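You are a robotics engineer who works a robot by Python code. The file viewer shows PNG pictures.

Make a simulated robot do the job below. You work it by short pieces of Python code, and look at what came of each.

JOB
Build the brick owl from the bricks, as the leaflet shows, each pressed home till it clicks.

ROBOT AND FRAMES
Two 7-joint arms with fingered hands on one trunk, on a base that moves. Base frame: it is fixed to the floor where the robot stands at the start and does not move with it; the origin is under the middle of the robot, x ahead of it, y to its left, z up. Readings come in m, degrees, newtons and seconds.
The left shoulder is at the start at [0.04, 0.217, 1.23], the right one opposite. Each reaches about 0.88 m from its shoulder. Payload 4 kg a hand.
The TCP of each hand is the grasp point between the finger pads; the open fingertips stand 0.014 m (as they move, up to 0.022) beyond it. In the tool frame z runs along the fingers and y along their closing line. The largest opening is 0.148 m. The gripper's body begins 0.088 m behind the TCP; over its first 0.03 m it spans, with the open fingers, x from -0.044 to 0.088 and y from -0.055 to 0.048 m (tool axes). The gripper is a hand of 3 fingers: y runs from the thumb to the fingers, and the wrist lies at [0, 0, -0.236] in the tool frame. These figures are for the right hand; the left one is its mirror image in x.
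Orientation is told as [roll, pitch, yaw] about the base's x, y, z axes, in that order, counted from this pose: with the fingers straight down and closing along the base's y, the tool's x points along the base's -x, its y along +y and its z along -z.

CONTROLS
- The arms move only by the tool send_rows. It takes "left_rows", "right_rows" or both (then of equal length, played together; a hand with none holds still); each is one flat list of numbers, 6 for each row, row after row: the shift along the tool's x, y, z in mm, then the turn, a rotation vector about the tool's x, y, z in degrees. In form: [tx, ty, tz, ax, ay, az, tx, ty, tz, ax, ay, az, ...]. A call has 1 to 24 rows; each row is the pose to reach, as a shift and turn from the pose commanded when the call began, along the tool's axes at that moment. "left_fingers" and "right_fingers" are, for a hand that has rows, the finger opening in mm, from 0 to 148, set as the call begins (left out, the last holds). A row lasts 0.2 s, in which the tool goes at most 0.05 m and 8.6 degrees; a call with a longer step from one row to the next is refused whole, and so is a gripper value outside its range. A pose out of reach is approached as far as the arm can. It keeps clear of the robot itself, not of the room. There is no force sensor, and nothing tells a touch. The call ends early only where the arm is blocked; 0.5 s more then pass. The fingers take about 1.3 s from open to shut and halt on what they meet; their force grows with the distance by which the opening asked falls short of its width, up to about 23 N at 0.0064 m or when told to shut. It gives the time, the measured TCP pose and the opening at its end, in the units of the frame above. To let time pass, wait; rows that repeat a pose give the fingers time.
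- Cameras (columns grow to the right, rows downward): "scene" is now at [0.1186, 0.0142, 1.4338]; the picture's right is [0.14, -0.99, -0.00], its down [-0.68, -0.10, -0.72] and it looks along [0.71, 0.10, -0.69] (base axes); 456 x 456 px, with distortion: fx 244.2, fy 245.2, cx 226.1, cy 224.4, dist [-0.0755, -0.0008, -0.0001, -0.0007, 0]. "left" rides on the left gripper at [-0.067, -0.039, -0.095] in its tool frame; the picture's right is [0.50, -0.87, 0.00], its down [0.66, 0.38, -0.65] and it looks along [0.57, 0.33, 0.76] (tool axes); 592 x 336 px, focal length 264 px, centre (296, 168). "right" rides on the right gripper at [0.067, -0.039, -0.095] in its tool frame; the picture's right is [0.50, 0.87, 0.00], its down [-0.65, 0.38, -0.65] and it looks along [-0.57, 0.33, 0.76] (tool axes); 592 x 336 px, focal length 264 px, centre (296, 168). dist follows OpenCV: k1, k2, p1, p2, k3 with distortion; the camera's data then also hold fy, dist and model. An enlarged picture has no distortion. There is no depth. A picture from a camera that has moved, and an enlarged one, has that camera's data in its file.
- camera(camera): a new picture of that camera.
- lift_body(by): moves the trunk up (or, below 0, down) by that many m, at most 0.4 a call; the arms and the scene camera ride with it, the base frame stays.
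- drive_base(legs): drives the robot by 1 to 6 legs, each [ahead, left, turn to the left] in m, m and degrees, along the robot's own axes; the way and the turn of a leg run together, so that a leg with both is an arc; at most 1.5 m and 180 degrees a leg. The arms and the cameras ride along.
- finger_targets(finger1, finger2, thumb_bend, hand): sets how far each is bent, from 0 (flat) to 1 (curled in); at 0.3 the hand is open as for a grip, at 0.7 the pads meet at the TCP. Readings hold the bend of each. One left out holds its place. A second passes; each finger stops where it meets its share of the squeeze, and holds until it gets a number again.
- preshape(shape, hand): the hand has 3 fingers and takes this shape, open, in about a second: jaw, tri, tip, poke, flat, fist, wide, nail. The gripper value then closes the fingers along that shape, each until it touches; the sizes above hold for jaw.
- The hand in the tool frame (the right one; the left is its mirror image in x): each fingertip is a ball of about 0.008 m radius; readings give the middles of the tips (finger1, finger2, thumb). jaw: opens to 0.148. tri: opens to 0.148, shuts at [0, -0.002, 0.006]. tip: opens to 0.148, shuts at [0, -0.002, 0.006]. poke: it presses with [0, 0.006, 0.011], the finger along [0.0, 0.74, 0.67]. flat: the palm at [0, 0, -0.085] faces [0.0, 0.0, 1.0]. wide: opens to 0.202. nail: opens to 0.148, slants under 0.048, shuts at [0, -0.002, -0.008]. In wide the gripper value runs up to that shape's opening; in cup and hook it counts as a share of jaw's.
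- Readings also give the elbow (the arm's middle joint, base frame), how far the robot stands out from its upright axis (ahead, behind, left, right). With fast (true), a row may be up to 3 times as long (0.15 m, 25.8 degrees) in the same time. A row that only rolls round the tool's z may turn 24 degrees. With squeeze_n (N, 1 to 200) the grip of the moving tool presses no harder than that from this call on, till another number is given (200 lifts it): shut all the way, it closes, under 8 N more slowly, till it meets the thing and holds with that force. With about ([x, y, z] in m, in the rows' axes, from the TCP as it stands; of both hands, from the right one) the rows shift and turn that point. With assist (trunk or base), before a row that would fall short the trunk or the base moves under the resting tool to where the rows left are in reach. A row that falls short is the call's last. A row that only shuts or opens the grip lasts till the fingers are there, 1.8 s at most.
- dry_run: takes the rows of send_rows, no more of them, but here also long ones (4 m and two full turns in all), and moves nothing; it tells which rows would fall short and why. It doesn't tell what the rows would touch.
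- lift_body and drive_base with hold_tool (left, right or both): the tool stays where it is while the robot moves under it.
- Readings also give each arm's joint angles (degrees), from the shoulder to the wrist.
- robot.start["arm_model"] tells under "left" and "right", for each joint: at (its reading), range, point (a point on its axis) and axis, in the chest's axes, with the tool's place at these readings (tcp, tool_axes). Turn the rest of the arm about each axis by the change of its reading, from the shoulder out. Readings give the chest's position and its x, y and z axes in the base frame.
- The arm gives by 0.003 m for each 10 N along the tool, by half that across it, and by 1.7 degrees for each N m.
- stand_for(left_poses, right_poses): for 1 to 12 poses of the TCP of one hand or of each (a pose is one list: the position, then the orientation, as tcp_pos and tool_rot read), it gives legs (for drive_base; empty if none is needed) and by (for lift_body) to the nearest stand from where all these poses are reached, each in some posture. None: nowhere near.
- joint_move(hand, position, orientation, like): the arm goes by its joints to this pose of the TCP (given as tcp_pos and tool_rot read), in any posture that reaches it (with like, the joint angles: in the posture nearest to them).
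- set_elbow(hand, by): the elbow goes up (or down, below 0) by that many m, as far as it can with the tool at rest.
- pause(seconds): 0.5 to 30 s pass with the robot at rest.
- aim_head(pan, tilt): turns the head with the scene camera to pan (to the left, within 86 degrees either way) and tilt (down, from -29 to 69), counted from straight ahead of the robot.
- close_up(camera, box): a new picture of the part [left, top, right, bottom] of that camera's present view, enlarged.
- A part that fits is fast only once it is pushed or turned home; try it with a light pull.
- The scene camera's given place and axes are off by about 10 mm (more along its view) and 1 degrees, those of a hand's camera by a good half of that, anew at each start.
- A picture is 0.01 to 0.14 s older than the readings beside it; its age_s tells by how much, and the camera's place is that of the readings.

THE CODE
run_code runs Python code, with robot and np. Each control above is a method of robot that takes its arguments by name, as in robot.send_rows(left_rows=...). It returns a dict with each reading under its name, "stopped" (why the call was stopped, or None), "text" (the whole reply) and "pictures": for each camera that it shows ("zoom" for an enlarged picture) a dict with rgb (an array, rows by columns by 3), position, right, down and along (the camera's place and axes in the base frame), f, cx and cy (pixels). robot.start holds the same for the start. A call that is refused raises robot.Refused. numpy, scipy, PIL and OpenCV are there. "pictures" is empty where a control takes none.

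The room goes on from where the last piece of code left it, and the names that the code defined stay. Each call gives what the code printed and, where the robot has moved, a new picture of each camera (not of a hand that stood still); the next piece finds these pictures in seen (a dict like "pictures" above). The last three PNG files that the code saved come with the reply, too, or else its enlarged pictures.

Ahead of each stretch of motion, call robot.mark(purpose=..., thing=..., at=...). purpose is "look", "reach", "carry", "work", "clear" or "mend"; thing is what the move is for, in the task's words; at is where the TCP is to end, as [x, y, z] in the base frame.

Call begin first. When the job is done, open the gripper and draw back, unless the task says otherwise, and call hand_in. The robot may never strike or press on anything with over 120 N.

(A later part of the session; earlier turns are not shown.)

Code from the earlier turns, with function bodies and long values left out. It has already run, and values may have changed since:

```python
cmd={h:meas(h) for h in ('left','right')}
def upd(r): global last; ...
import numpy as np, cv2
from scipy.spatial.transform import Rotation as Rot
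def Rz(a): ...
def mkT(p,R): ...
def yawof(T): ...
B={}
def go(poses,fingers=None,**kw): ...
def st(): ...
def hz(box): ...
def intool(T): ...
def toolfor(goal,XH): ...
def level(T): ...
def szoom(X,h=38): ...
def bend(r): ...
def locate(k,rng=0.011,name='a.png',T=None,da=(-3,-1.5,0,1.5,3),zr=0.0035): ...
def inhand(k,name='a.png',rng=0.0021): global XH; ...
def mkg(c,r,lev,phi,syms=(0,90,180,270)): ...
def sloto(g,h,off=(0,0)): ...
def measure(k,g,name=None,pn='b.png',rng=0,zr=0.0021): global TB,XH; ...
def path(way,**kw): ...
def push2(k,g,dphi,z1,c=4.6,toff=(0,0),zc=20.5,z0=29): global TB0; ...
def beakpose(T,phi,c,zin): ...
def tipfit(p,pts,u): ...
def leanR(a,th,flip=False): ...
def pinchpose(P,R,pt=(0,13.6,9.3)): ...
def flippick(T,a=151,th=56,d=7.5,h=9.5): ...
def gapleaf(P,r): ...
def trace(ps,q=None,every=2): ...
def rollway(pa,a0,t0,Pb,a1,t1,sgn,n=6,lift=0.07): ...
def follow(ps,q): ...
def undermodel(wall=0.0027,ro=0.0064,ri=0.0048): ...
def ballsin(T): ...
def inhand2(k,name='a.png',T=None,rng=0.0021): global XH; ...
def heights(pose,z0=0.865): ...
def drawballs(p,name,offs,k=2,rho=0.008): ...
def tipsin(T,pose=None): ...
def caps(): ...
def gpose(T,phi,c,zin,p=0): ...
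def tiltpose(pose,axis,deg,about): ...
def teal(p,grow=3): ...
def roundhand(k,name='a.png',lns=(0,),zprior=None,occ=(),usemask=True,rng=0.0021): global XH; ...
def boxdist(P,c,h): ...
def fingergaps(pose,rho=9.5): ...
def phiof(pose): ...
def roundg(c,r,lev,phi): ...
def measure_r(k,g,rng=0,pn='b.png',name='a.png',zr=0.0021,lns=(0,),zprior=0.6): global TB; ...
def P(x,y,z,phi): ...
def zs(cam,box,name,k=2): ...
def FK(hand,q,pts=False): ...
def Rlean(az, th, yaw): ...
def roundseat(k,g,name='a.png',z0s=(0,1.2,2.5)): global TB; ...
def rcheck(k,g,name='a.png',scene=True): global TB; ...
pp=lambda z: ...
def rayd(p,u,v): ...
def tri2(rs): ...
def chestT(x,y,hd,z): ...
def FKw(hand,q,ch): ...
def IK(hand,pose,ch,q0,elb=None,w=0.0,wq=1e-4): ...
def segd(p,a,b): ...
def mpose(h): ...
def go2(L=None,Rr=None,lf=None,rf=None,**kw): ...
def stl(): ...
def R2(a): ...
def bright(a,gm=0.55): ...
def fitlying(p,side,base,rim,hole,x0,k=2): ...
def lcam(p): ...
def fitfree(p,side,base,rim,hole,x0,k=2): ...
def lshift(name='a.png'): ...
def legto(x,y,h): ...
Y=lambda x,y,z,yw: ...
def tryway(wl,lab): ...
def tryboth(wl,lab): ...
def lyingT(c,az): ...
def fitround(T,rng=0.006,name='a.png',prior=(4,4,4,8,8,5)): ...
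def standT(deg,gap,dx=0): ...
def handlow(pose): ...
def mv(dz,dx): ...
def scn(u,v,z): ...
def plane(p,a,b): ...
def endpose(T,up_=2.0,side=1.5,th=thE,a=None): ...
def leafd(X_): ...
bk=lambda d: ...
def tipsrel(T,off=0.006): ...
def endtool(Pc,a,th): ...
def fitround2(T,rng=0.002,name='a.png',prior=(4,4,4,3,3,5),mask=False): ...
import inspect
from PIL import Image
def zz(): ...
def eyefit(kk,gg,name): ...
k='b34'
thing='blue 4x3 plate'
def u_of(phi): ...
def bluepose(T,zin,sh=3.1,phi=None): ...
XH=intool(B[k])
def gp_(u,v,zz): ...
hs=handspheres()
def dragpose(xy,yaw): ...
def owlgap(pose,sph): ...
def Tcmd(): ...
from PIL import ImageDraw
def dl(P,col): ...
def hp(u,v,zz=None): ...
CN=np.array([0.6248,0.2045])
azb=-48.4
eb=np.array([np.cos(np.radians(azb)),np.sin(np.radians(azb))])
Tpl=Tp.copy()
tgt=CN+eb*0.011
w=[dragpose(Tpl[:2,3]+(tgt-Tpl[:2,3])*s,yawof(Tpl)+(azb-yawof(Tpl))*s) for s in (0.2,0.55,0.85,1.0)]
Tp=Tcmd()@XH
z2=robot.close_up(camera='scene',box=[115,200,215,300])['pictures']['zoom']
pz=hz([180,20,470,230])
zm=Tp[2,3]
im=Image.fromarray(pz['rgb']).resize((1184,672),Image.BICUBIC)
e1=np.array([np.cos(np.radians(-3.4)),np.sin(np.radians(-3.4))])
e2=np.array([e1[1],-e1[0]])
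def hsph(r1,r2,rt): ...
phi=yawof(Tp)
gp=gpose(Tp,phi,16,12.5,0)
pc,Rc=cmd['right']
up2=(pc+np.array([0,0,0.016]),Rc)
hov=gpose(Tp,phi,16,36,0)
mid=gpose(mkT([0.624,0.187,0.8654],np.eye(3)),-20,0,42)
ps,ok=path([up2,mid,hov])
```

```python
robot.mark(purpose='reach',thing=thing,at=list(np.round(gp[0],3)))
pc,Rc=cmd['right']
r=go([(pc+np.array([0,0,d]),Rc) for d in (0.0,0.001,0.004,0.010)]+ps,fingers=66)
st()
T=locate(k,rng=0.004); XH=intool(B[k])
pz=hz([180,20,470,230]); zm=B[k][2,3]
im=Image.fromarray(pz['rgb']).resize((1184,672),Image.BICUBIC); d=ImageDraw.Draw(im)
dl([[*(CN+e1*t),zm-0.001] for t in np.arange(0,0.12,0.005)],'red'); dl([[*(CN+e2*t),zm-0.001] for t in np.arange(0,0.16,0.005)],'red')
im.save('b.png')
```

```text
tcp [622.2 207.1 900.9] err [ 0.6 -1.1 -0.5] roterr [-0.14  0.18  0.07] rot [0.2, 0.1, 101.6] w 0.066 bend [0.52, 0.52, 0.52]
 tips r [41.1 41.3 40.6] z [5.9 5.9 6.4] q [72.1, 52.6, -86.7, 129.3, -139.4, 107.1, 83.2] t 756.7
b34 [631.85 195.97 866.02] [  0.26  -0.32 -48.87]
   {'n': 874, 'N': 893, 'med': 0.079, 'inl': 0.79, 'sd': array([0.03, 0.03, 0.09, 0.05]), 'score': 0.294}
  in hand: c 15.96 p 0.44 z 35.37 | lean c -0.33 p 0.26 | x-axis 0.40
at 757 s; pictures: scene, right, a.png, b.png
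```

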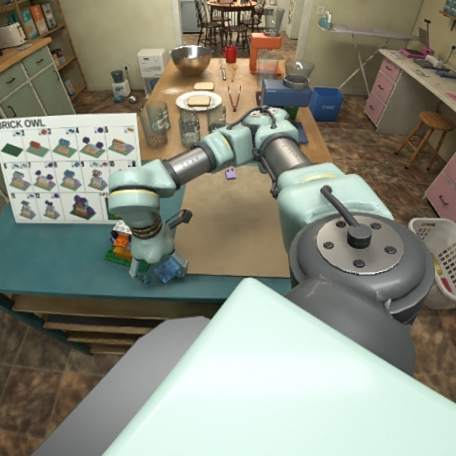

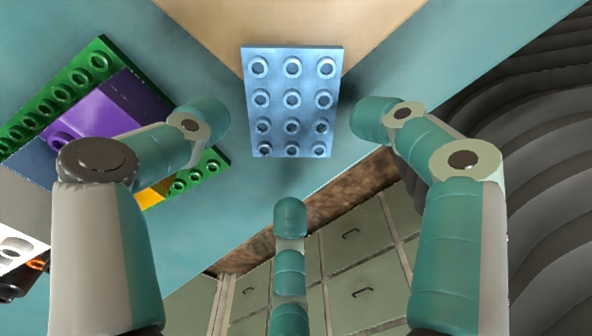

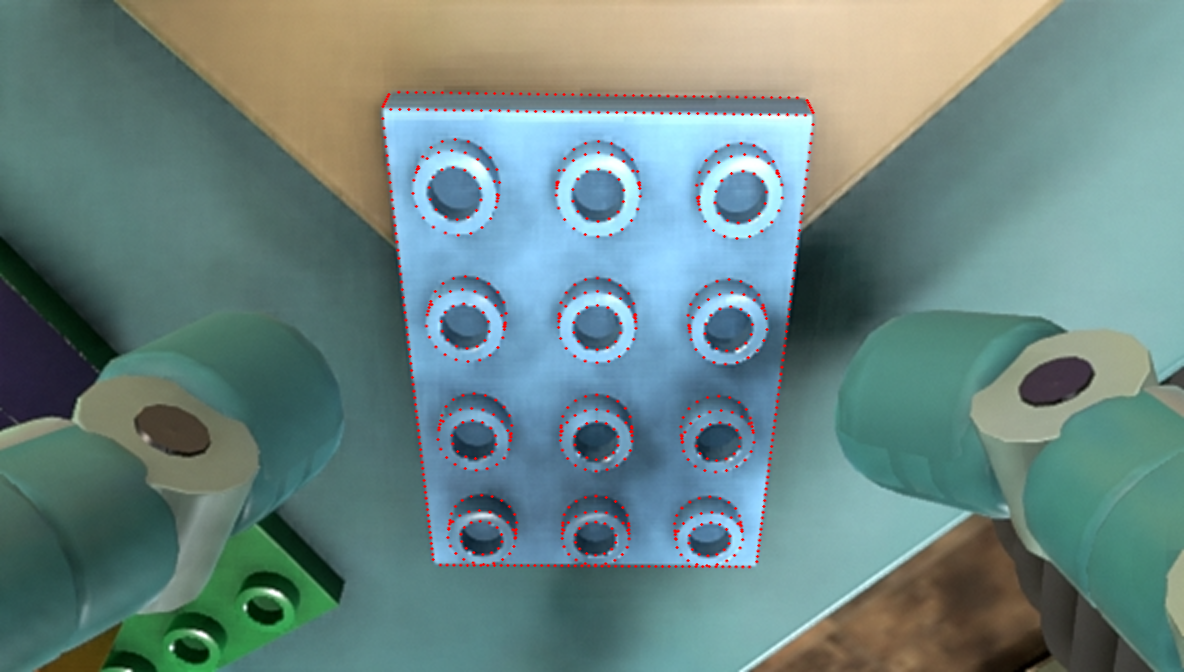

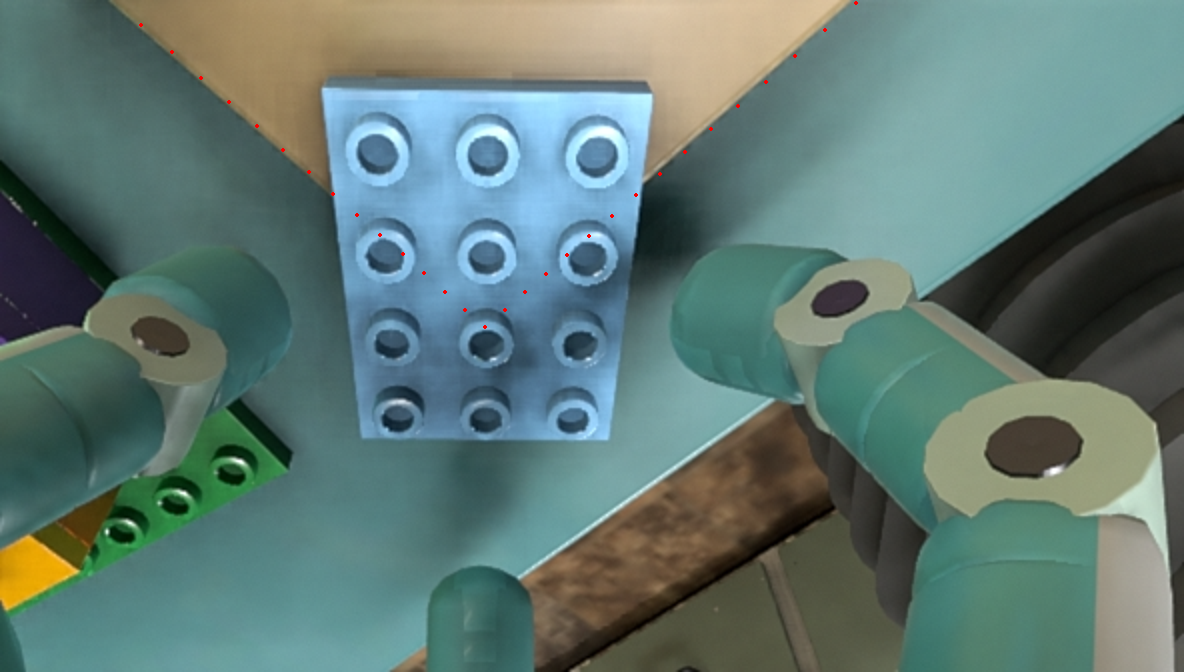

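```python
phi=yawof(B[k])
Tg=level(B[k]) if False else mkT(B[k][:3,3],Rz(phi)[:3,:3] if np.shape(Rz(phi))==(4,4) else Rz(phi))
print(yawof(Tg),phi)
r=go([gpose(Tg,phi,16,z_,0) for z_ in (29,21,15.5,12.8)])
st()
T=locate(k,rng=0.003); XH=intool(B[k])
z2=robot.close_up(camera='scene',box=[120,215,205,300])['pictures']['zoom']
Image.fromarray(z2['rgb']).resize((912,912),Image.BICUBIC).save('b.png')
```

```text
-48.86553271955063 -48.86553271955062
tcp [623.  207.7 878.7] err [ 1.7 -0.3 -0.1] roterr [-0.23  0.16 -0.13] rot [0.2, 0.2, 101.0] w 0.066 bend [0.52, 0.52, 0.52]
 tips r [41.1 41.3 40.6] z [5.9 5.9 6.4] q [69.1, 52.4, -87.5, 127.9, -141.6, 104.9, 84.0] t 757.9
b34 [630.97 196.8  866.28] [  0.26  -0.32 -48.84]
   {'n': 863, 'N': 884, 'med': 0.079, 'inl': 0.75, 'sd': array([0.03, 0.04, 0.08, 0.05]), 'score': 0.284}
  in hand: c 14.80 p 0.11 z 12.55 | lean c -0.32 p 0.26 | x-axis -0.03
at 758 s; pictures: scene, right, a.png, b.png
```

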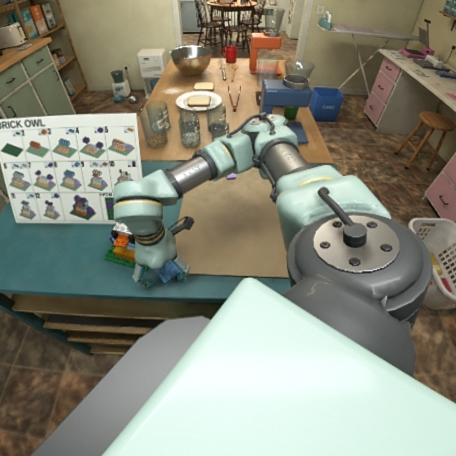

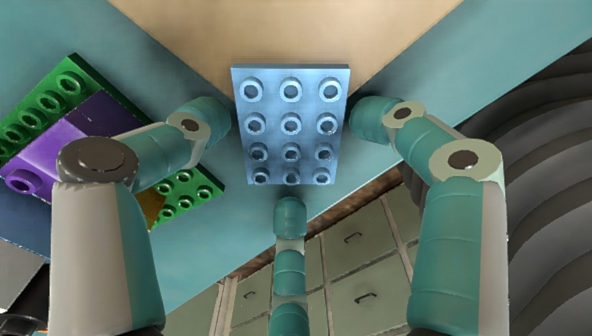

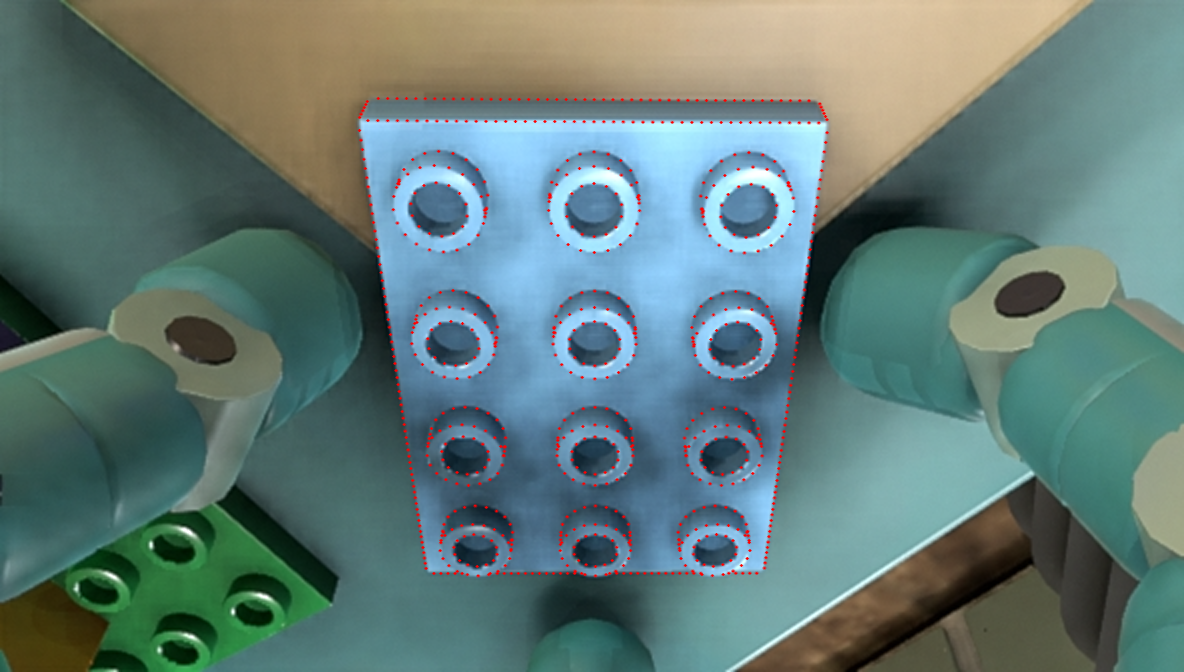

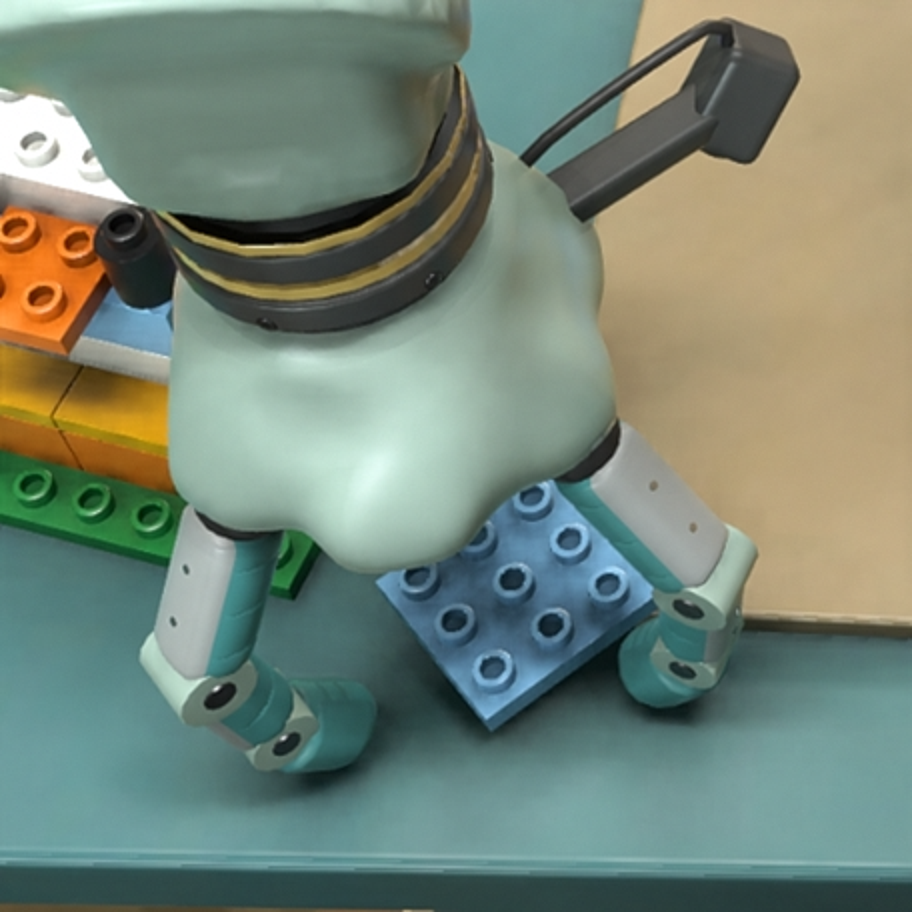

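```python
r=robot.finger_targets(finger1=float(bend(33)),finger2=float(bend(22.5)),thumb_bend=float(bend(33)),hand='right')
print(r['right_fingertips'],r['right_bend'],r['right_gripper_width'],r['right_tcp_pos'])
print(np.round(np.linalg.norm(np.array(r['right_fingertips'])[:,:2],axis=1)*1000,1))
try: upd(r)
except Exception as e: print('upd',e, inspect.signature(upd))
res=inhand(k,rng=0.003)
z2=robot.close_up(camera='scene',box=[120,215,205,300])['pictures']['zoom']
Image.fromarray(z2['rgb']).resize((912,912),Image.BICUBIC).save('b.png')
```

```text
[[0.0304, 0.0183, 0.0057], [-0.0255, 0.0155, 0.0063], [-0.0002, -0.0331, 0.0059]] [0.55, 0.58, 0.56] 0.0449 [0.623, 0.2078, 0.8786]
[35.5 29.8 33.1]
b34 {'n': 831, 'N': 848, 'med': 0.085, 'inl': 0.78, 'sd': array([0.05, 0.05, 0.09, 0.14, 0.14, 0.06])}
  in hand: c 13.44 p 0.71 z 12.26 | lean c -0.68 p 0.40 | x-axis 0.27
at 759 s; pictures: scene, right, a.png, b.png
```

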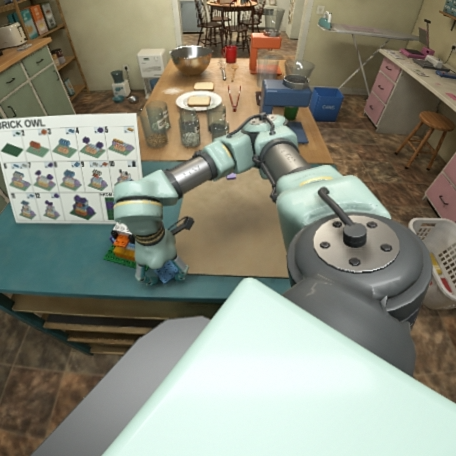

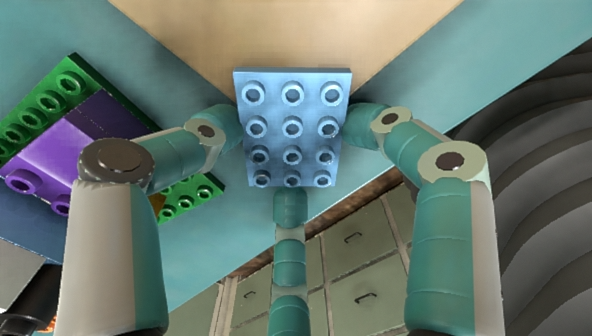

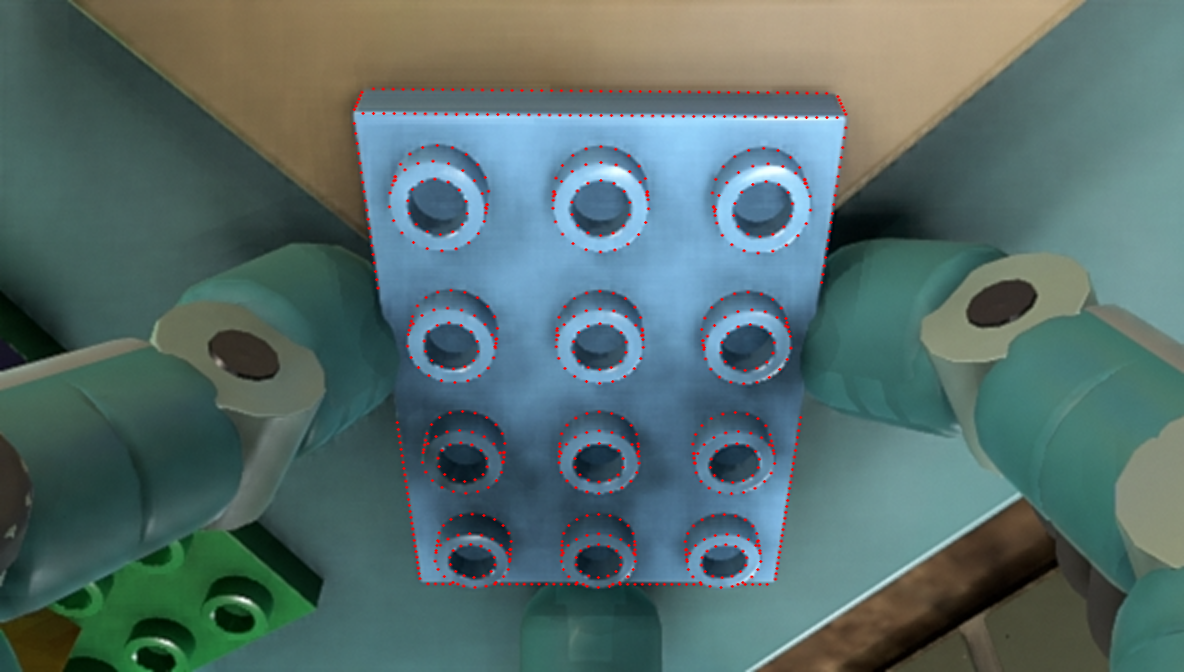

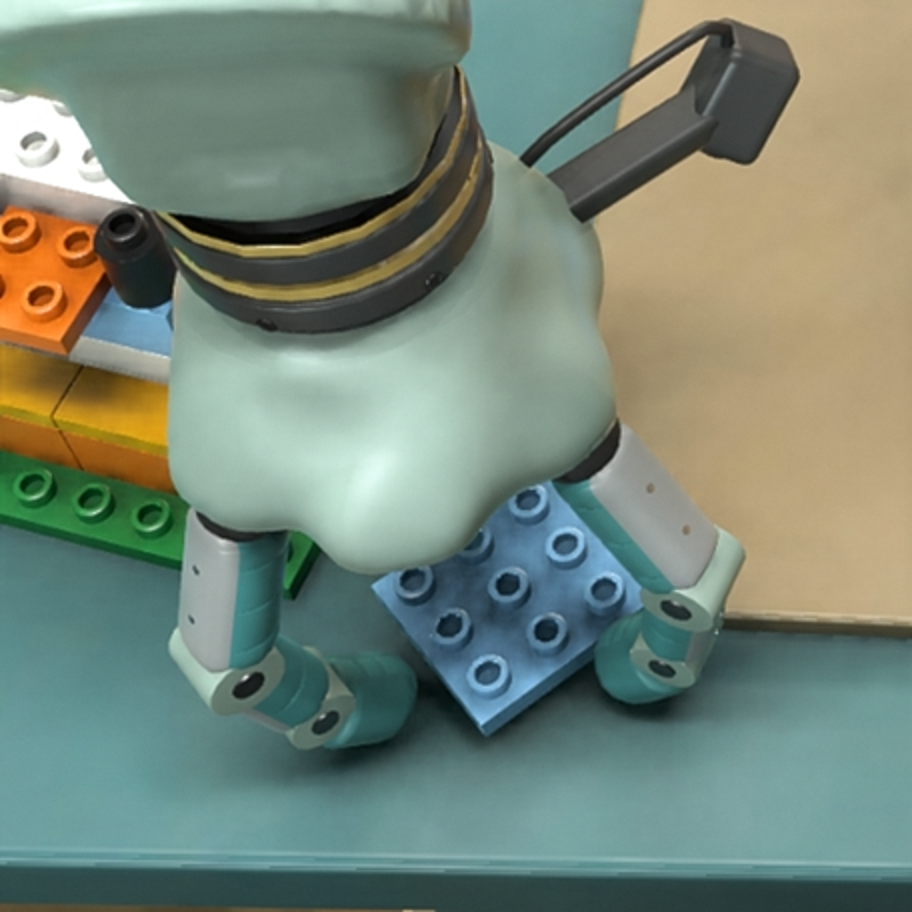

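```python
r=robot.pause(seconds=1.0); upd(r)
print(r['right_fingertips'],r['right_bend'],r['right_gripper_width'],r['right_tcp_pos'])
print(np.round(np.linalg.norm(np.array(r['right_fingertips'])[:,:2],axis=1)*1000,1))
res=inhand(k,rng=0.003)
z2=robot.close_up(camera='scene',box=[135,240,195,300])['pictures']['zoom']
Image.fromarray(z2['rgb']).resize((912,912),Image.BICUBIC).save('b.png')
```

```text
[[0.0304, 0.0183, 0.0057], [-0.0255, 0.0155, 0.0063], [-0.0009, -0.0332, 0.0062]] [0.55, 0.58, 0.56] 0.0449 [0.6229, 0.2077, 0.8785]
[35.5 29.8 33.2]
b34 {'n': 835, 'N': 850, 'med': 0.089, 'inl': 0.8, 'sd': array([0.05, 0.05, 0.09, 0.14, 0.14, 0.06])}
  in hand: c 13.71 p 0.52 z 12.01 | lean c -0.65 p 0.99 | x-axis -0.06
at 760 s; pictures: scene, a.png, b.png
```

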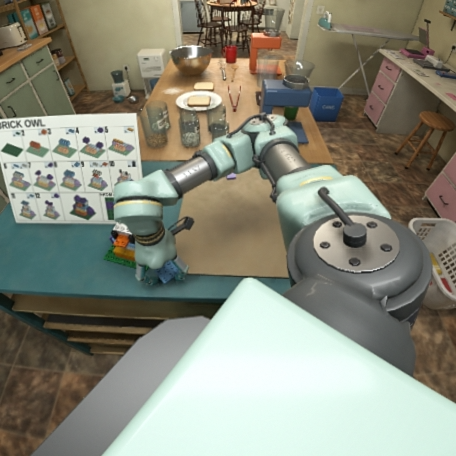

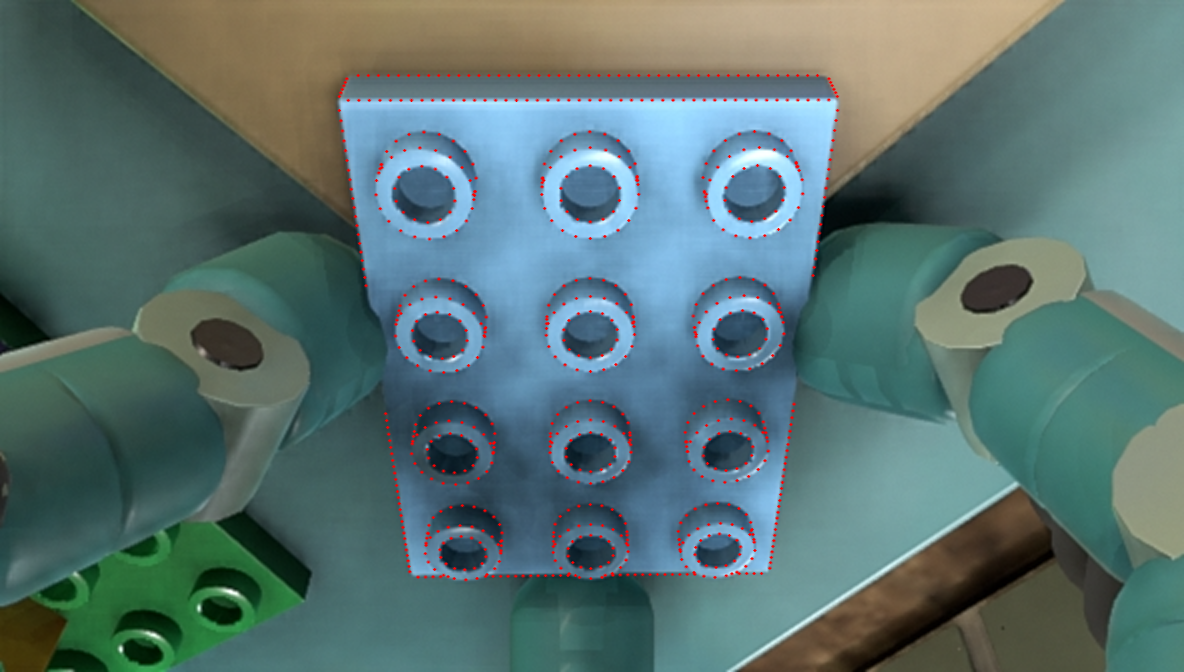

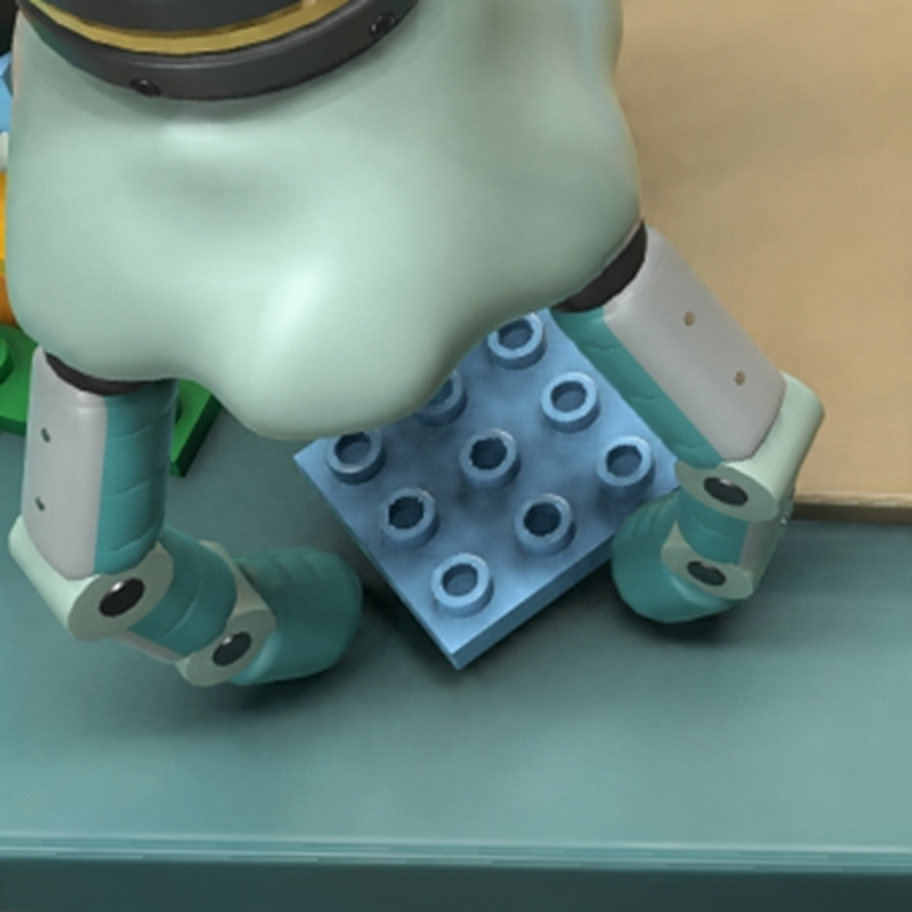

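```python
r=robot.finger_targets(finger2=float(bend(23.5)),hand='right'); upd(r)
print(r['right_fingertips'],r['right_bend'],r['right_gripper_width'],r['right_tcp_pos'])
print(np.round(np.linalg.norm(np.array(r['right_fingertips'])[:,:2],axis=1)*1000,1))
res=inhand(k,rng=0.003)
z2=robot.close_up(camera='scene',box=[135,240,195,300])['pictures']['zoom']
Image.fromarray(z2['rgb']).resize((912,912),Image.BICUBIC).save('b.png')
```

```text
[[0.0298, 0.0177, 0.0059], [-0.0219, 0.0128, 0.0067], [-0.0009, -0.0332, 0.0062]] [0.56, 0.6, 0.55] 0.0452 [0.623, 0.2078, 0.8786]
[34.7 25.4 33.2]
b34 {'n': 821, 'N': 839, 'med': 0.083, 'inl': 0.77, 'sd': array([0.05, 0.05, 0.09, 0.13, 0.14, 0.06])}
  in hand: c 14.16 p -0.31 z 12.06 | lean c -1.83 p 0.01 | x-axis 0.72
at 761 s; pictures: scene, a.png, b.png
```

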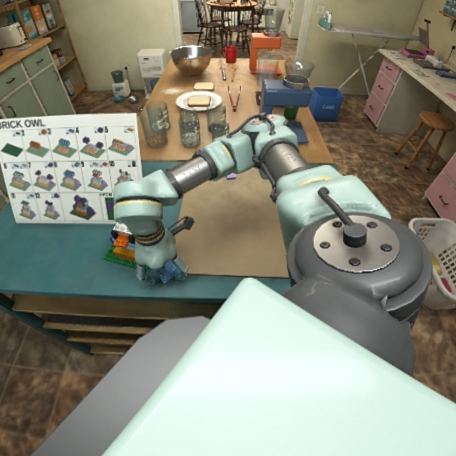

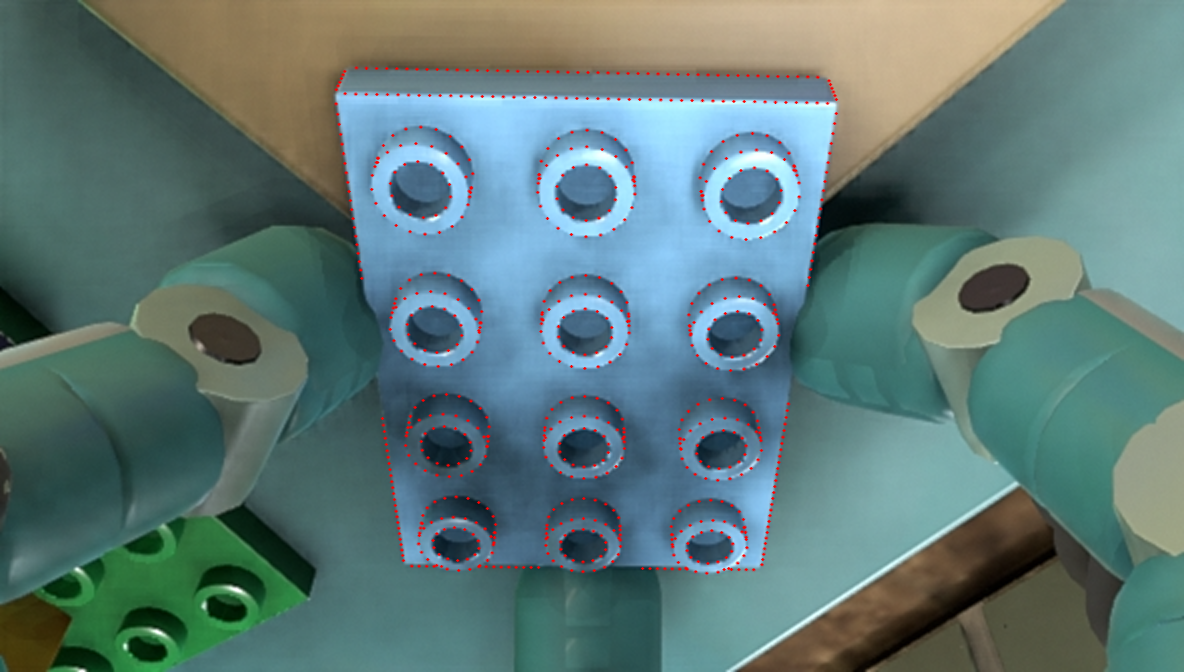

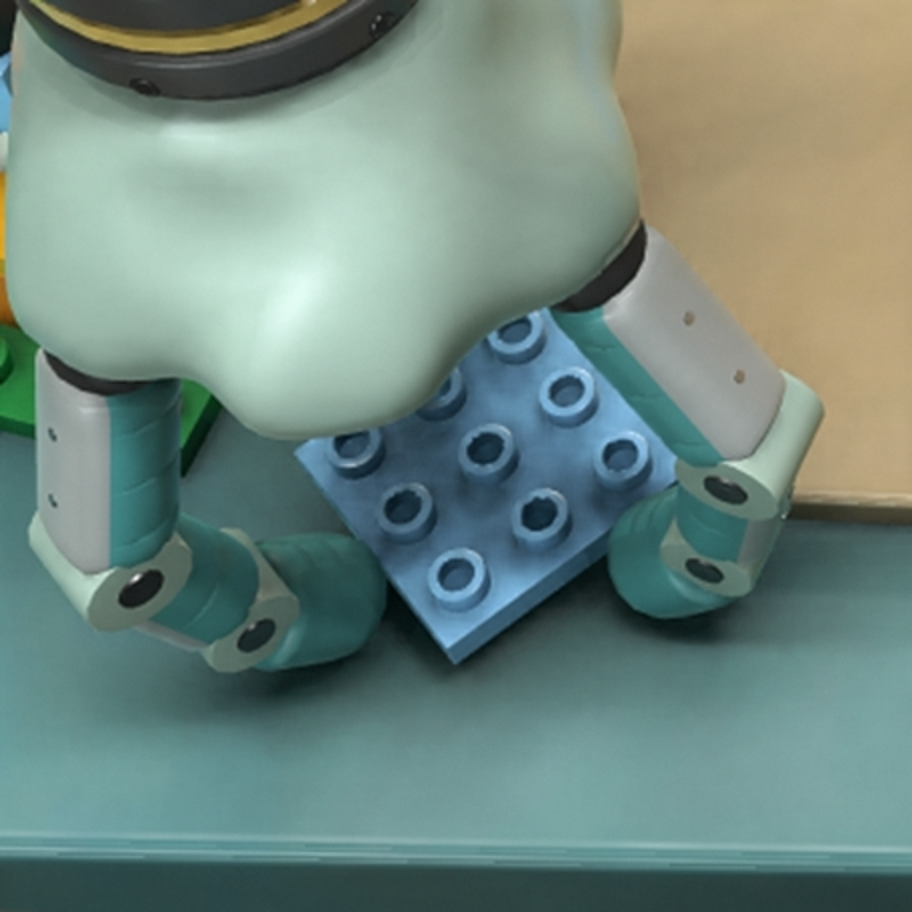

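```python
g=mkg(3.5,3,4,-106.4,(0,180)); print(g)
print(phiof(toolfor(sloto(g,3.5),XH)))
robot.mark(purpose='carry',thing=thing,at=list(np.round(toolfor(sloto(g,3.5),XH)[0],3)))
pc,Rc=cmd['right']
r=go([(pc+np.array([0,0,d]),Rc) for d in (0.003,0.008,0.013)])
st()
res=inhand(k,rng=0.003)
z2=robot.close_up(camera='scene',box=[130,235,195,300])['pictures']['zoom']
Image.fromarray(z2['rgb']).resize((912,912),Image.BICUBIC).save('b.png')
```

```text
(3.5, 3, 4, 0)
-105.70060607260166
tcp [622.4 207.6 892.2] err [ 1.1 -0.4  0.4] roterr [-0.14  0.18 -0.13] rot [0.2, 0.1, 101.0] w 0.0452 bend [0.55, 0.61, 0.55]
 tips r [35.4 24.2 33.2] z [5.7 5.5 6.2] q [70.7, 52.6, -86.9, 128.9, -140.5, 106.4, 83.8] t 762.4
b34 {'n': 822, 'N': 837, 'med': 0.086, 'inl': 0.77, 'sd': array([0.05, 0.05, 0.09, 0.14, 0.15, 0.06])}
  in hand: c 14.10 p -0.00 z 11.88 | lean c -1.75 p 0.30 | x-axis 0.32
at 762 s; pictures: scene, right, a.png, b.png
```

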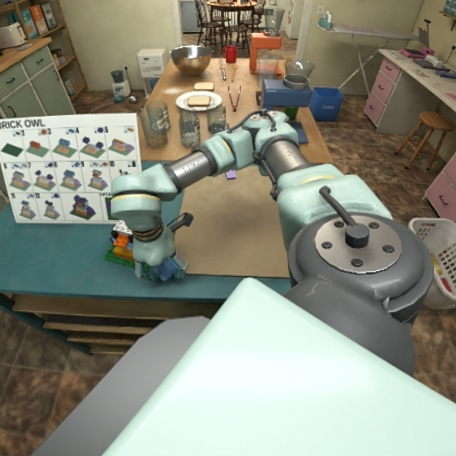

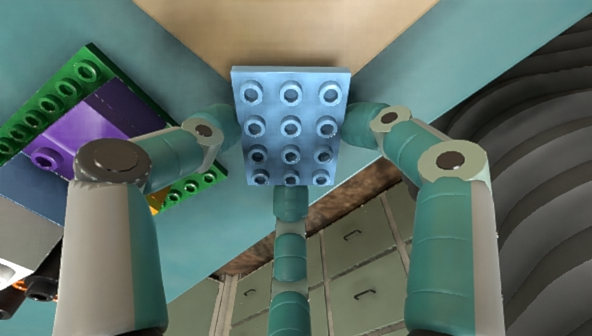

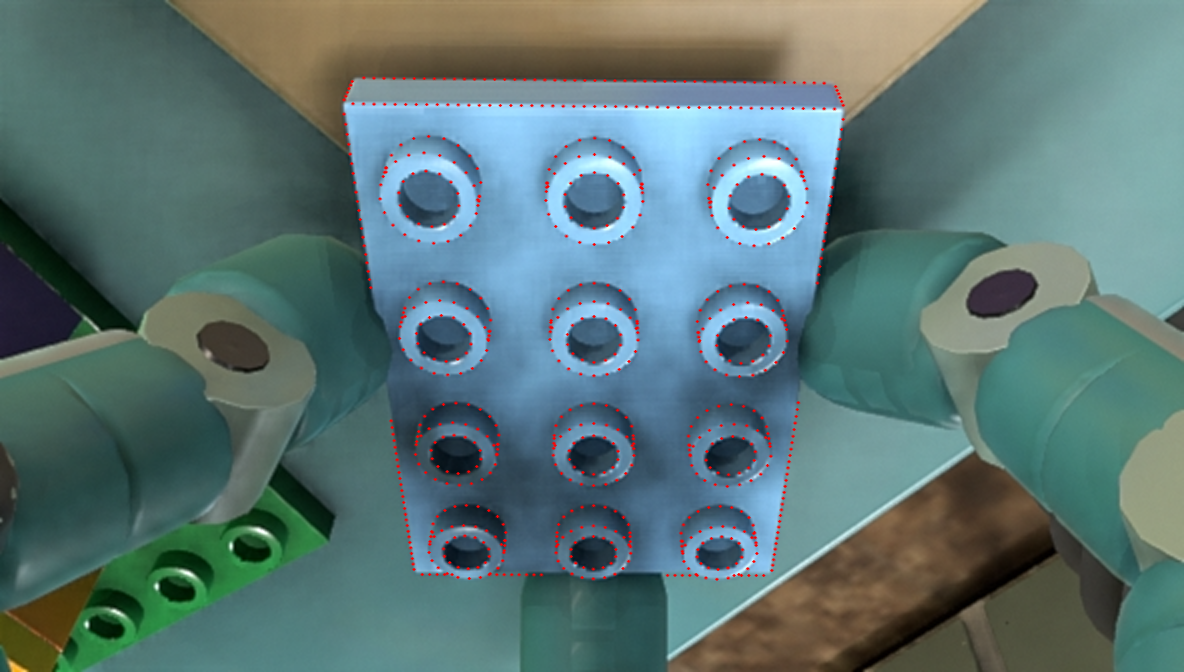

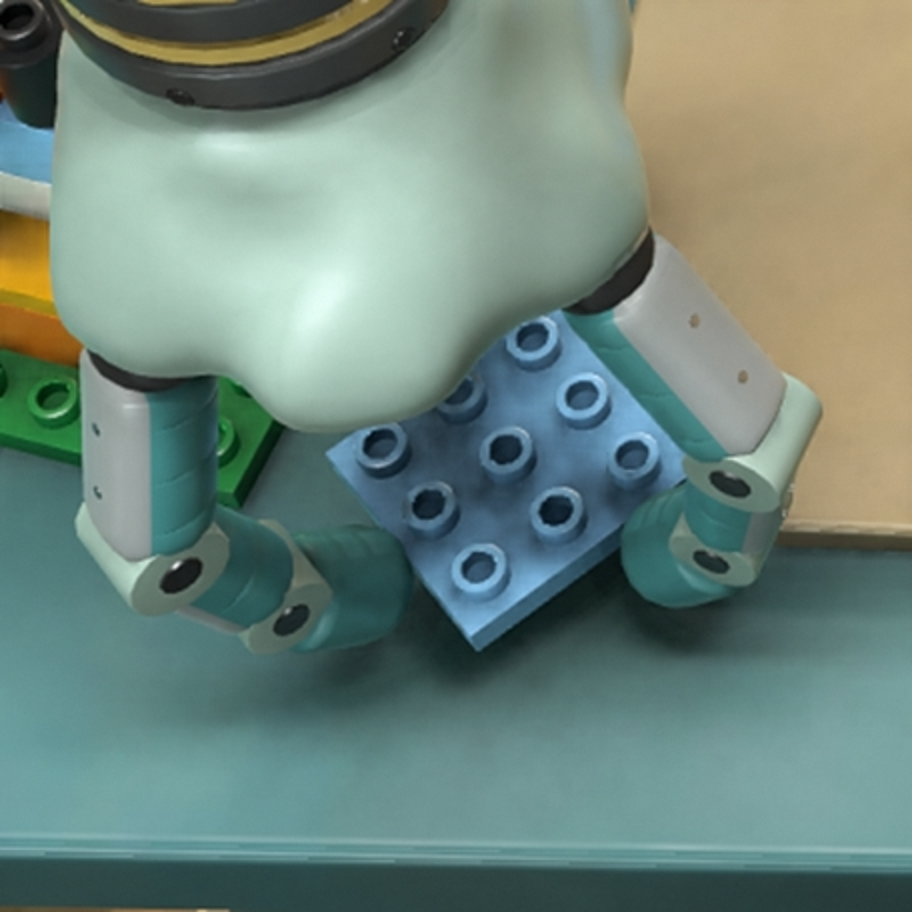

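```python
pc,Rc=cmd['right']
e32=toolfor(sloto(g,30),XH); e13=toolfor(sloto(g,13),XH)
def rotz(pose,a,dp): return (pose[0]+np.array(dp),Rot.from_euler('z',a,degrees=True).as_matrix()@pose[1])
w1=rotz((pc,Rc),-22,[0.004,0.002,0.055]); w2=rotz((pc,Rc),-42,[0.028,0.036,0.092])
ps,ok=path([w1,w2,e32,e13]); print(ok)
sph=hsph(35,24,33)+[(tuple((XH@[x,y,0.003,1])[:3]),0.0032) for x in np.linspace(-0.032,0.032,5) for y in np.linspace(-0.024,0.024,4)]
print([(float(owlgap(p,sph)[0])) for p in ps])
print([np.round(p[0]*1000) for p in ps])
```

```text
rows 10 leaflet gap 91
True
[21.7, 30.7, 39.3, 35.9, 26.3, 20.5, 17.9, 16.7, 12.2, -0.5]
[array([622., 209., 906.]), array([624., 209., 924.]), array([625., 210., 941.]), array([631., 218., 955.]), array([639., 230., 968.]), array([648., 242., 980.]), array([668., 269., 983.]), array([689., 297., 983.]), array([702., 315., 978.]), array([705., 318., 966.])]
at 762 s; pictures: scene
```

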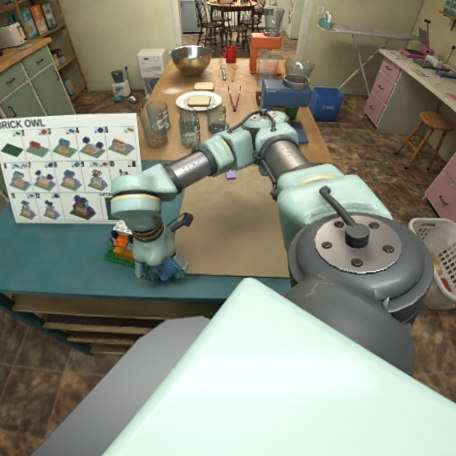

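```python
r=go(ps)
st()
T,E=measure(k,g,rng=0.008)
```

```text
tcp [706.3 318.4 965.4] err [ 1.3 -0.  -0.4] roterr [-0.07  0.02 -0.09] rot [1.1, -1.3, 43.8] w 0.0452 bend [0.55, 0.61, 0.55]
 tips r [35.4 24.2 33.2] z [5.7 5.5 6.2] q [76.8, 42.7, -74.8, 101.5, -139.4, 118.6, 115.2] t 764.9
b34 {'n': 819, 'N': 837, 'med': 0.073, 'inl': 0.81, 'sd': array([0.03, 0.07, 0.09, 0.12, 0.15, 0.06])}
  in hand: c 14.09 p 0.01 z 11.88 | lean c -1.78 p 0.57 | x-axis 0.31
plate [694.76 306.38 857.02] [  -0.11    0.1  -106.33]
   {'n': 1704, 'N': 1752, 'med': 0.095, 'inl': 0.67, 'sd': array([0.03, 0.04, 0.1 , 0.03, 0.03, 0.04]), 'score': 0.273}
  brick vs slot (plate axes): mm [-0.88 -1.73 13.89] deg [ 0.38 -0.13 -0.08]
at 765 s; pictures: scene, right, b.png
```

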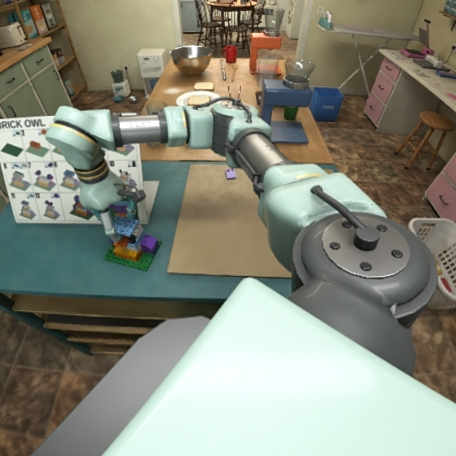

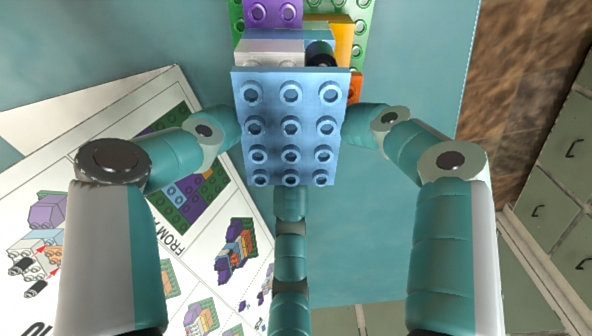

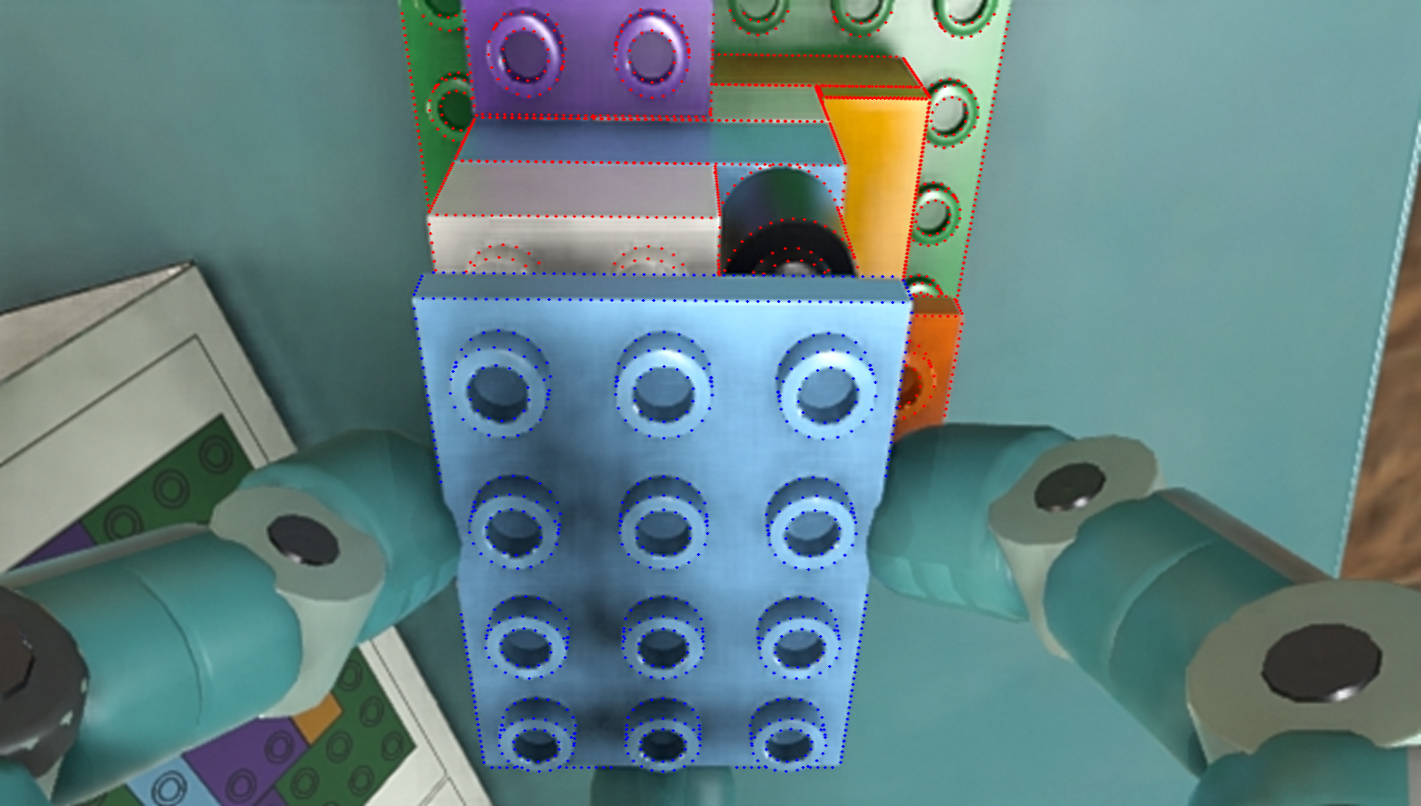

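```python
r=go([toolfor(sloto(g,h),XH) for h in (10,7.5,6.5)])
T,E=measure(k,g,rng=0.003)
z2=szoom(sloto(g,0)[:3,3],26); Image.fromarray(z2['rgb']).resize((912,912),Image.BICUBIC).save('a.png')
```

```text
b34 {'n': 822, 'N': 837, 'med': 0.075, 'inl': 0.81, 'sd': array([0.03, 0.07, 0.09, 0.12, 0.15, 0.06])}
  in hand: c 14.05 p 0.01 z 11.91 | lean c -1.72 p 0.59 | x-axis 0.32
plate [694.7  306.08 857.45] [   0.06   -0.1  -106.25]
   {'n': 1757, 'N': 1822, 'med': 0.086, 'inl': 0.69, 'sd': array([0.03, 0.04, 0.1 , 0.03, 0.03, 0.03]), 'score': 0.282}
  brick vs slot (plate axes): mm [-0.03  0.23  6.02] deg [-0.15  0.25 -0.09]
at 766 s; pictures: scene, right, b.png, a.png
```

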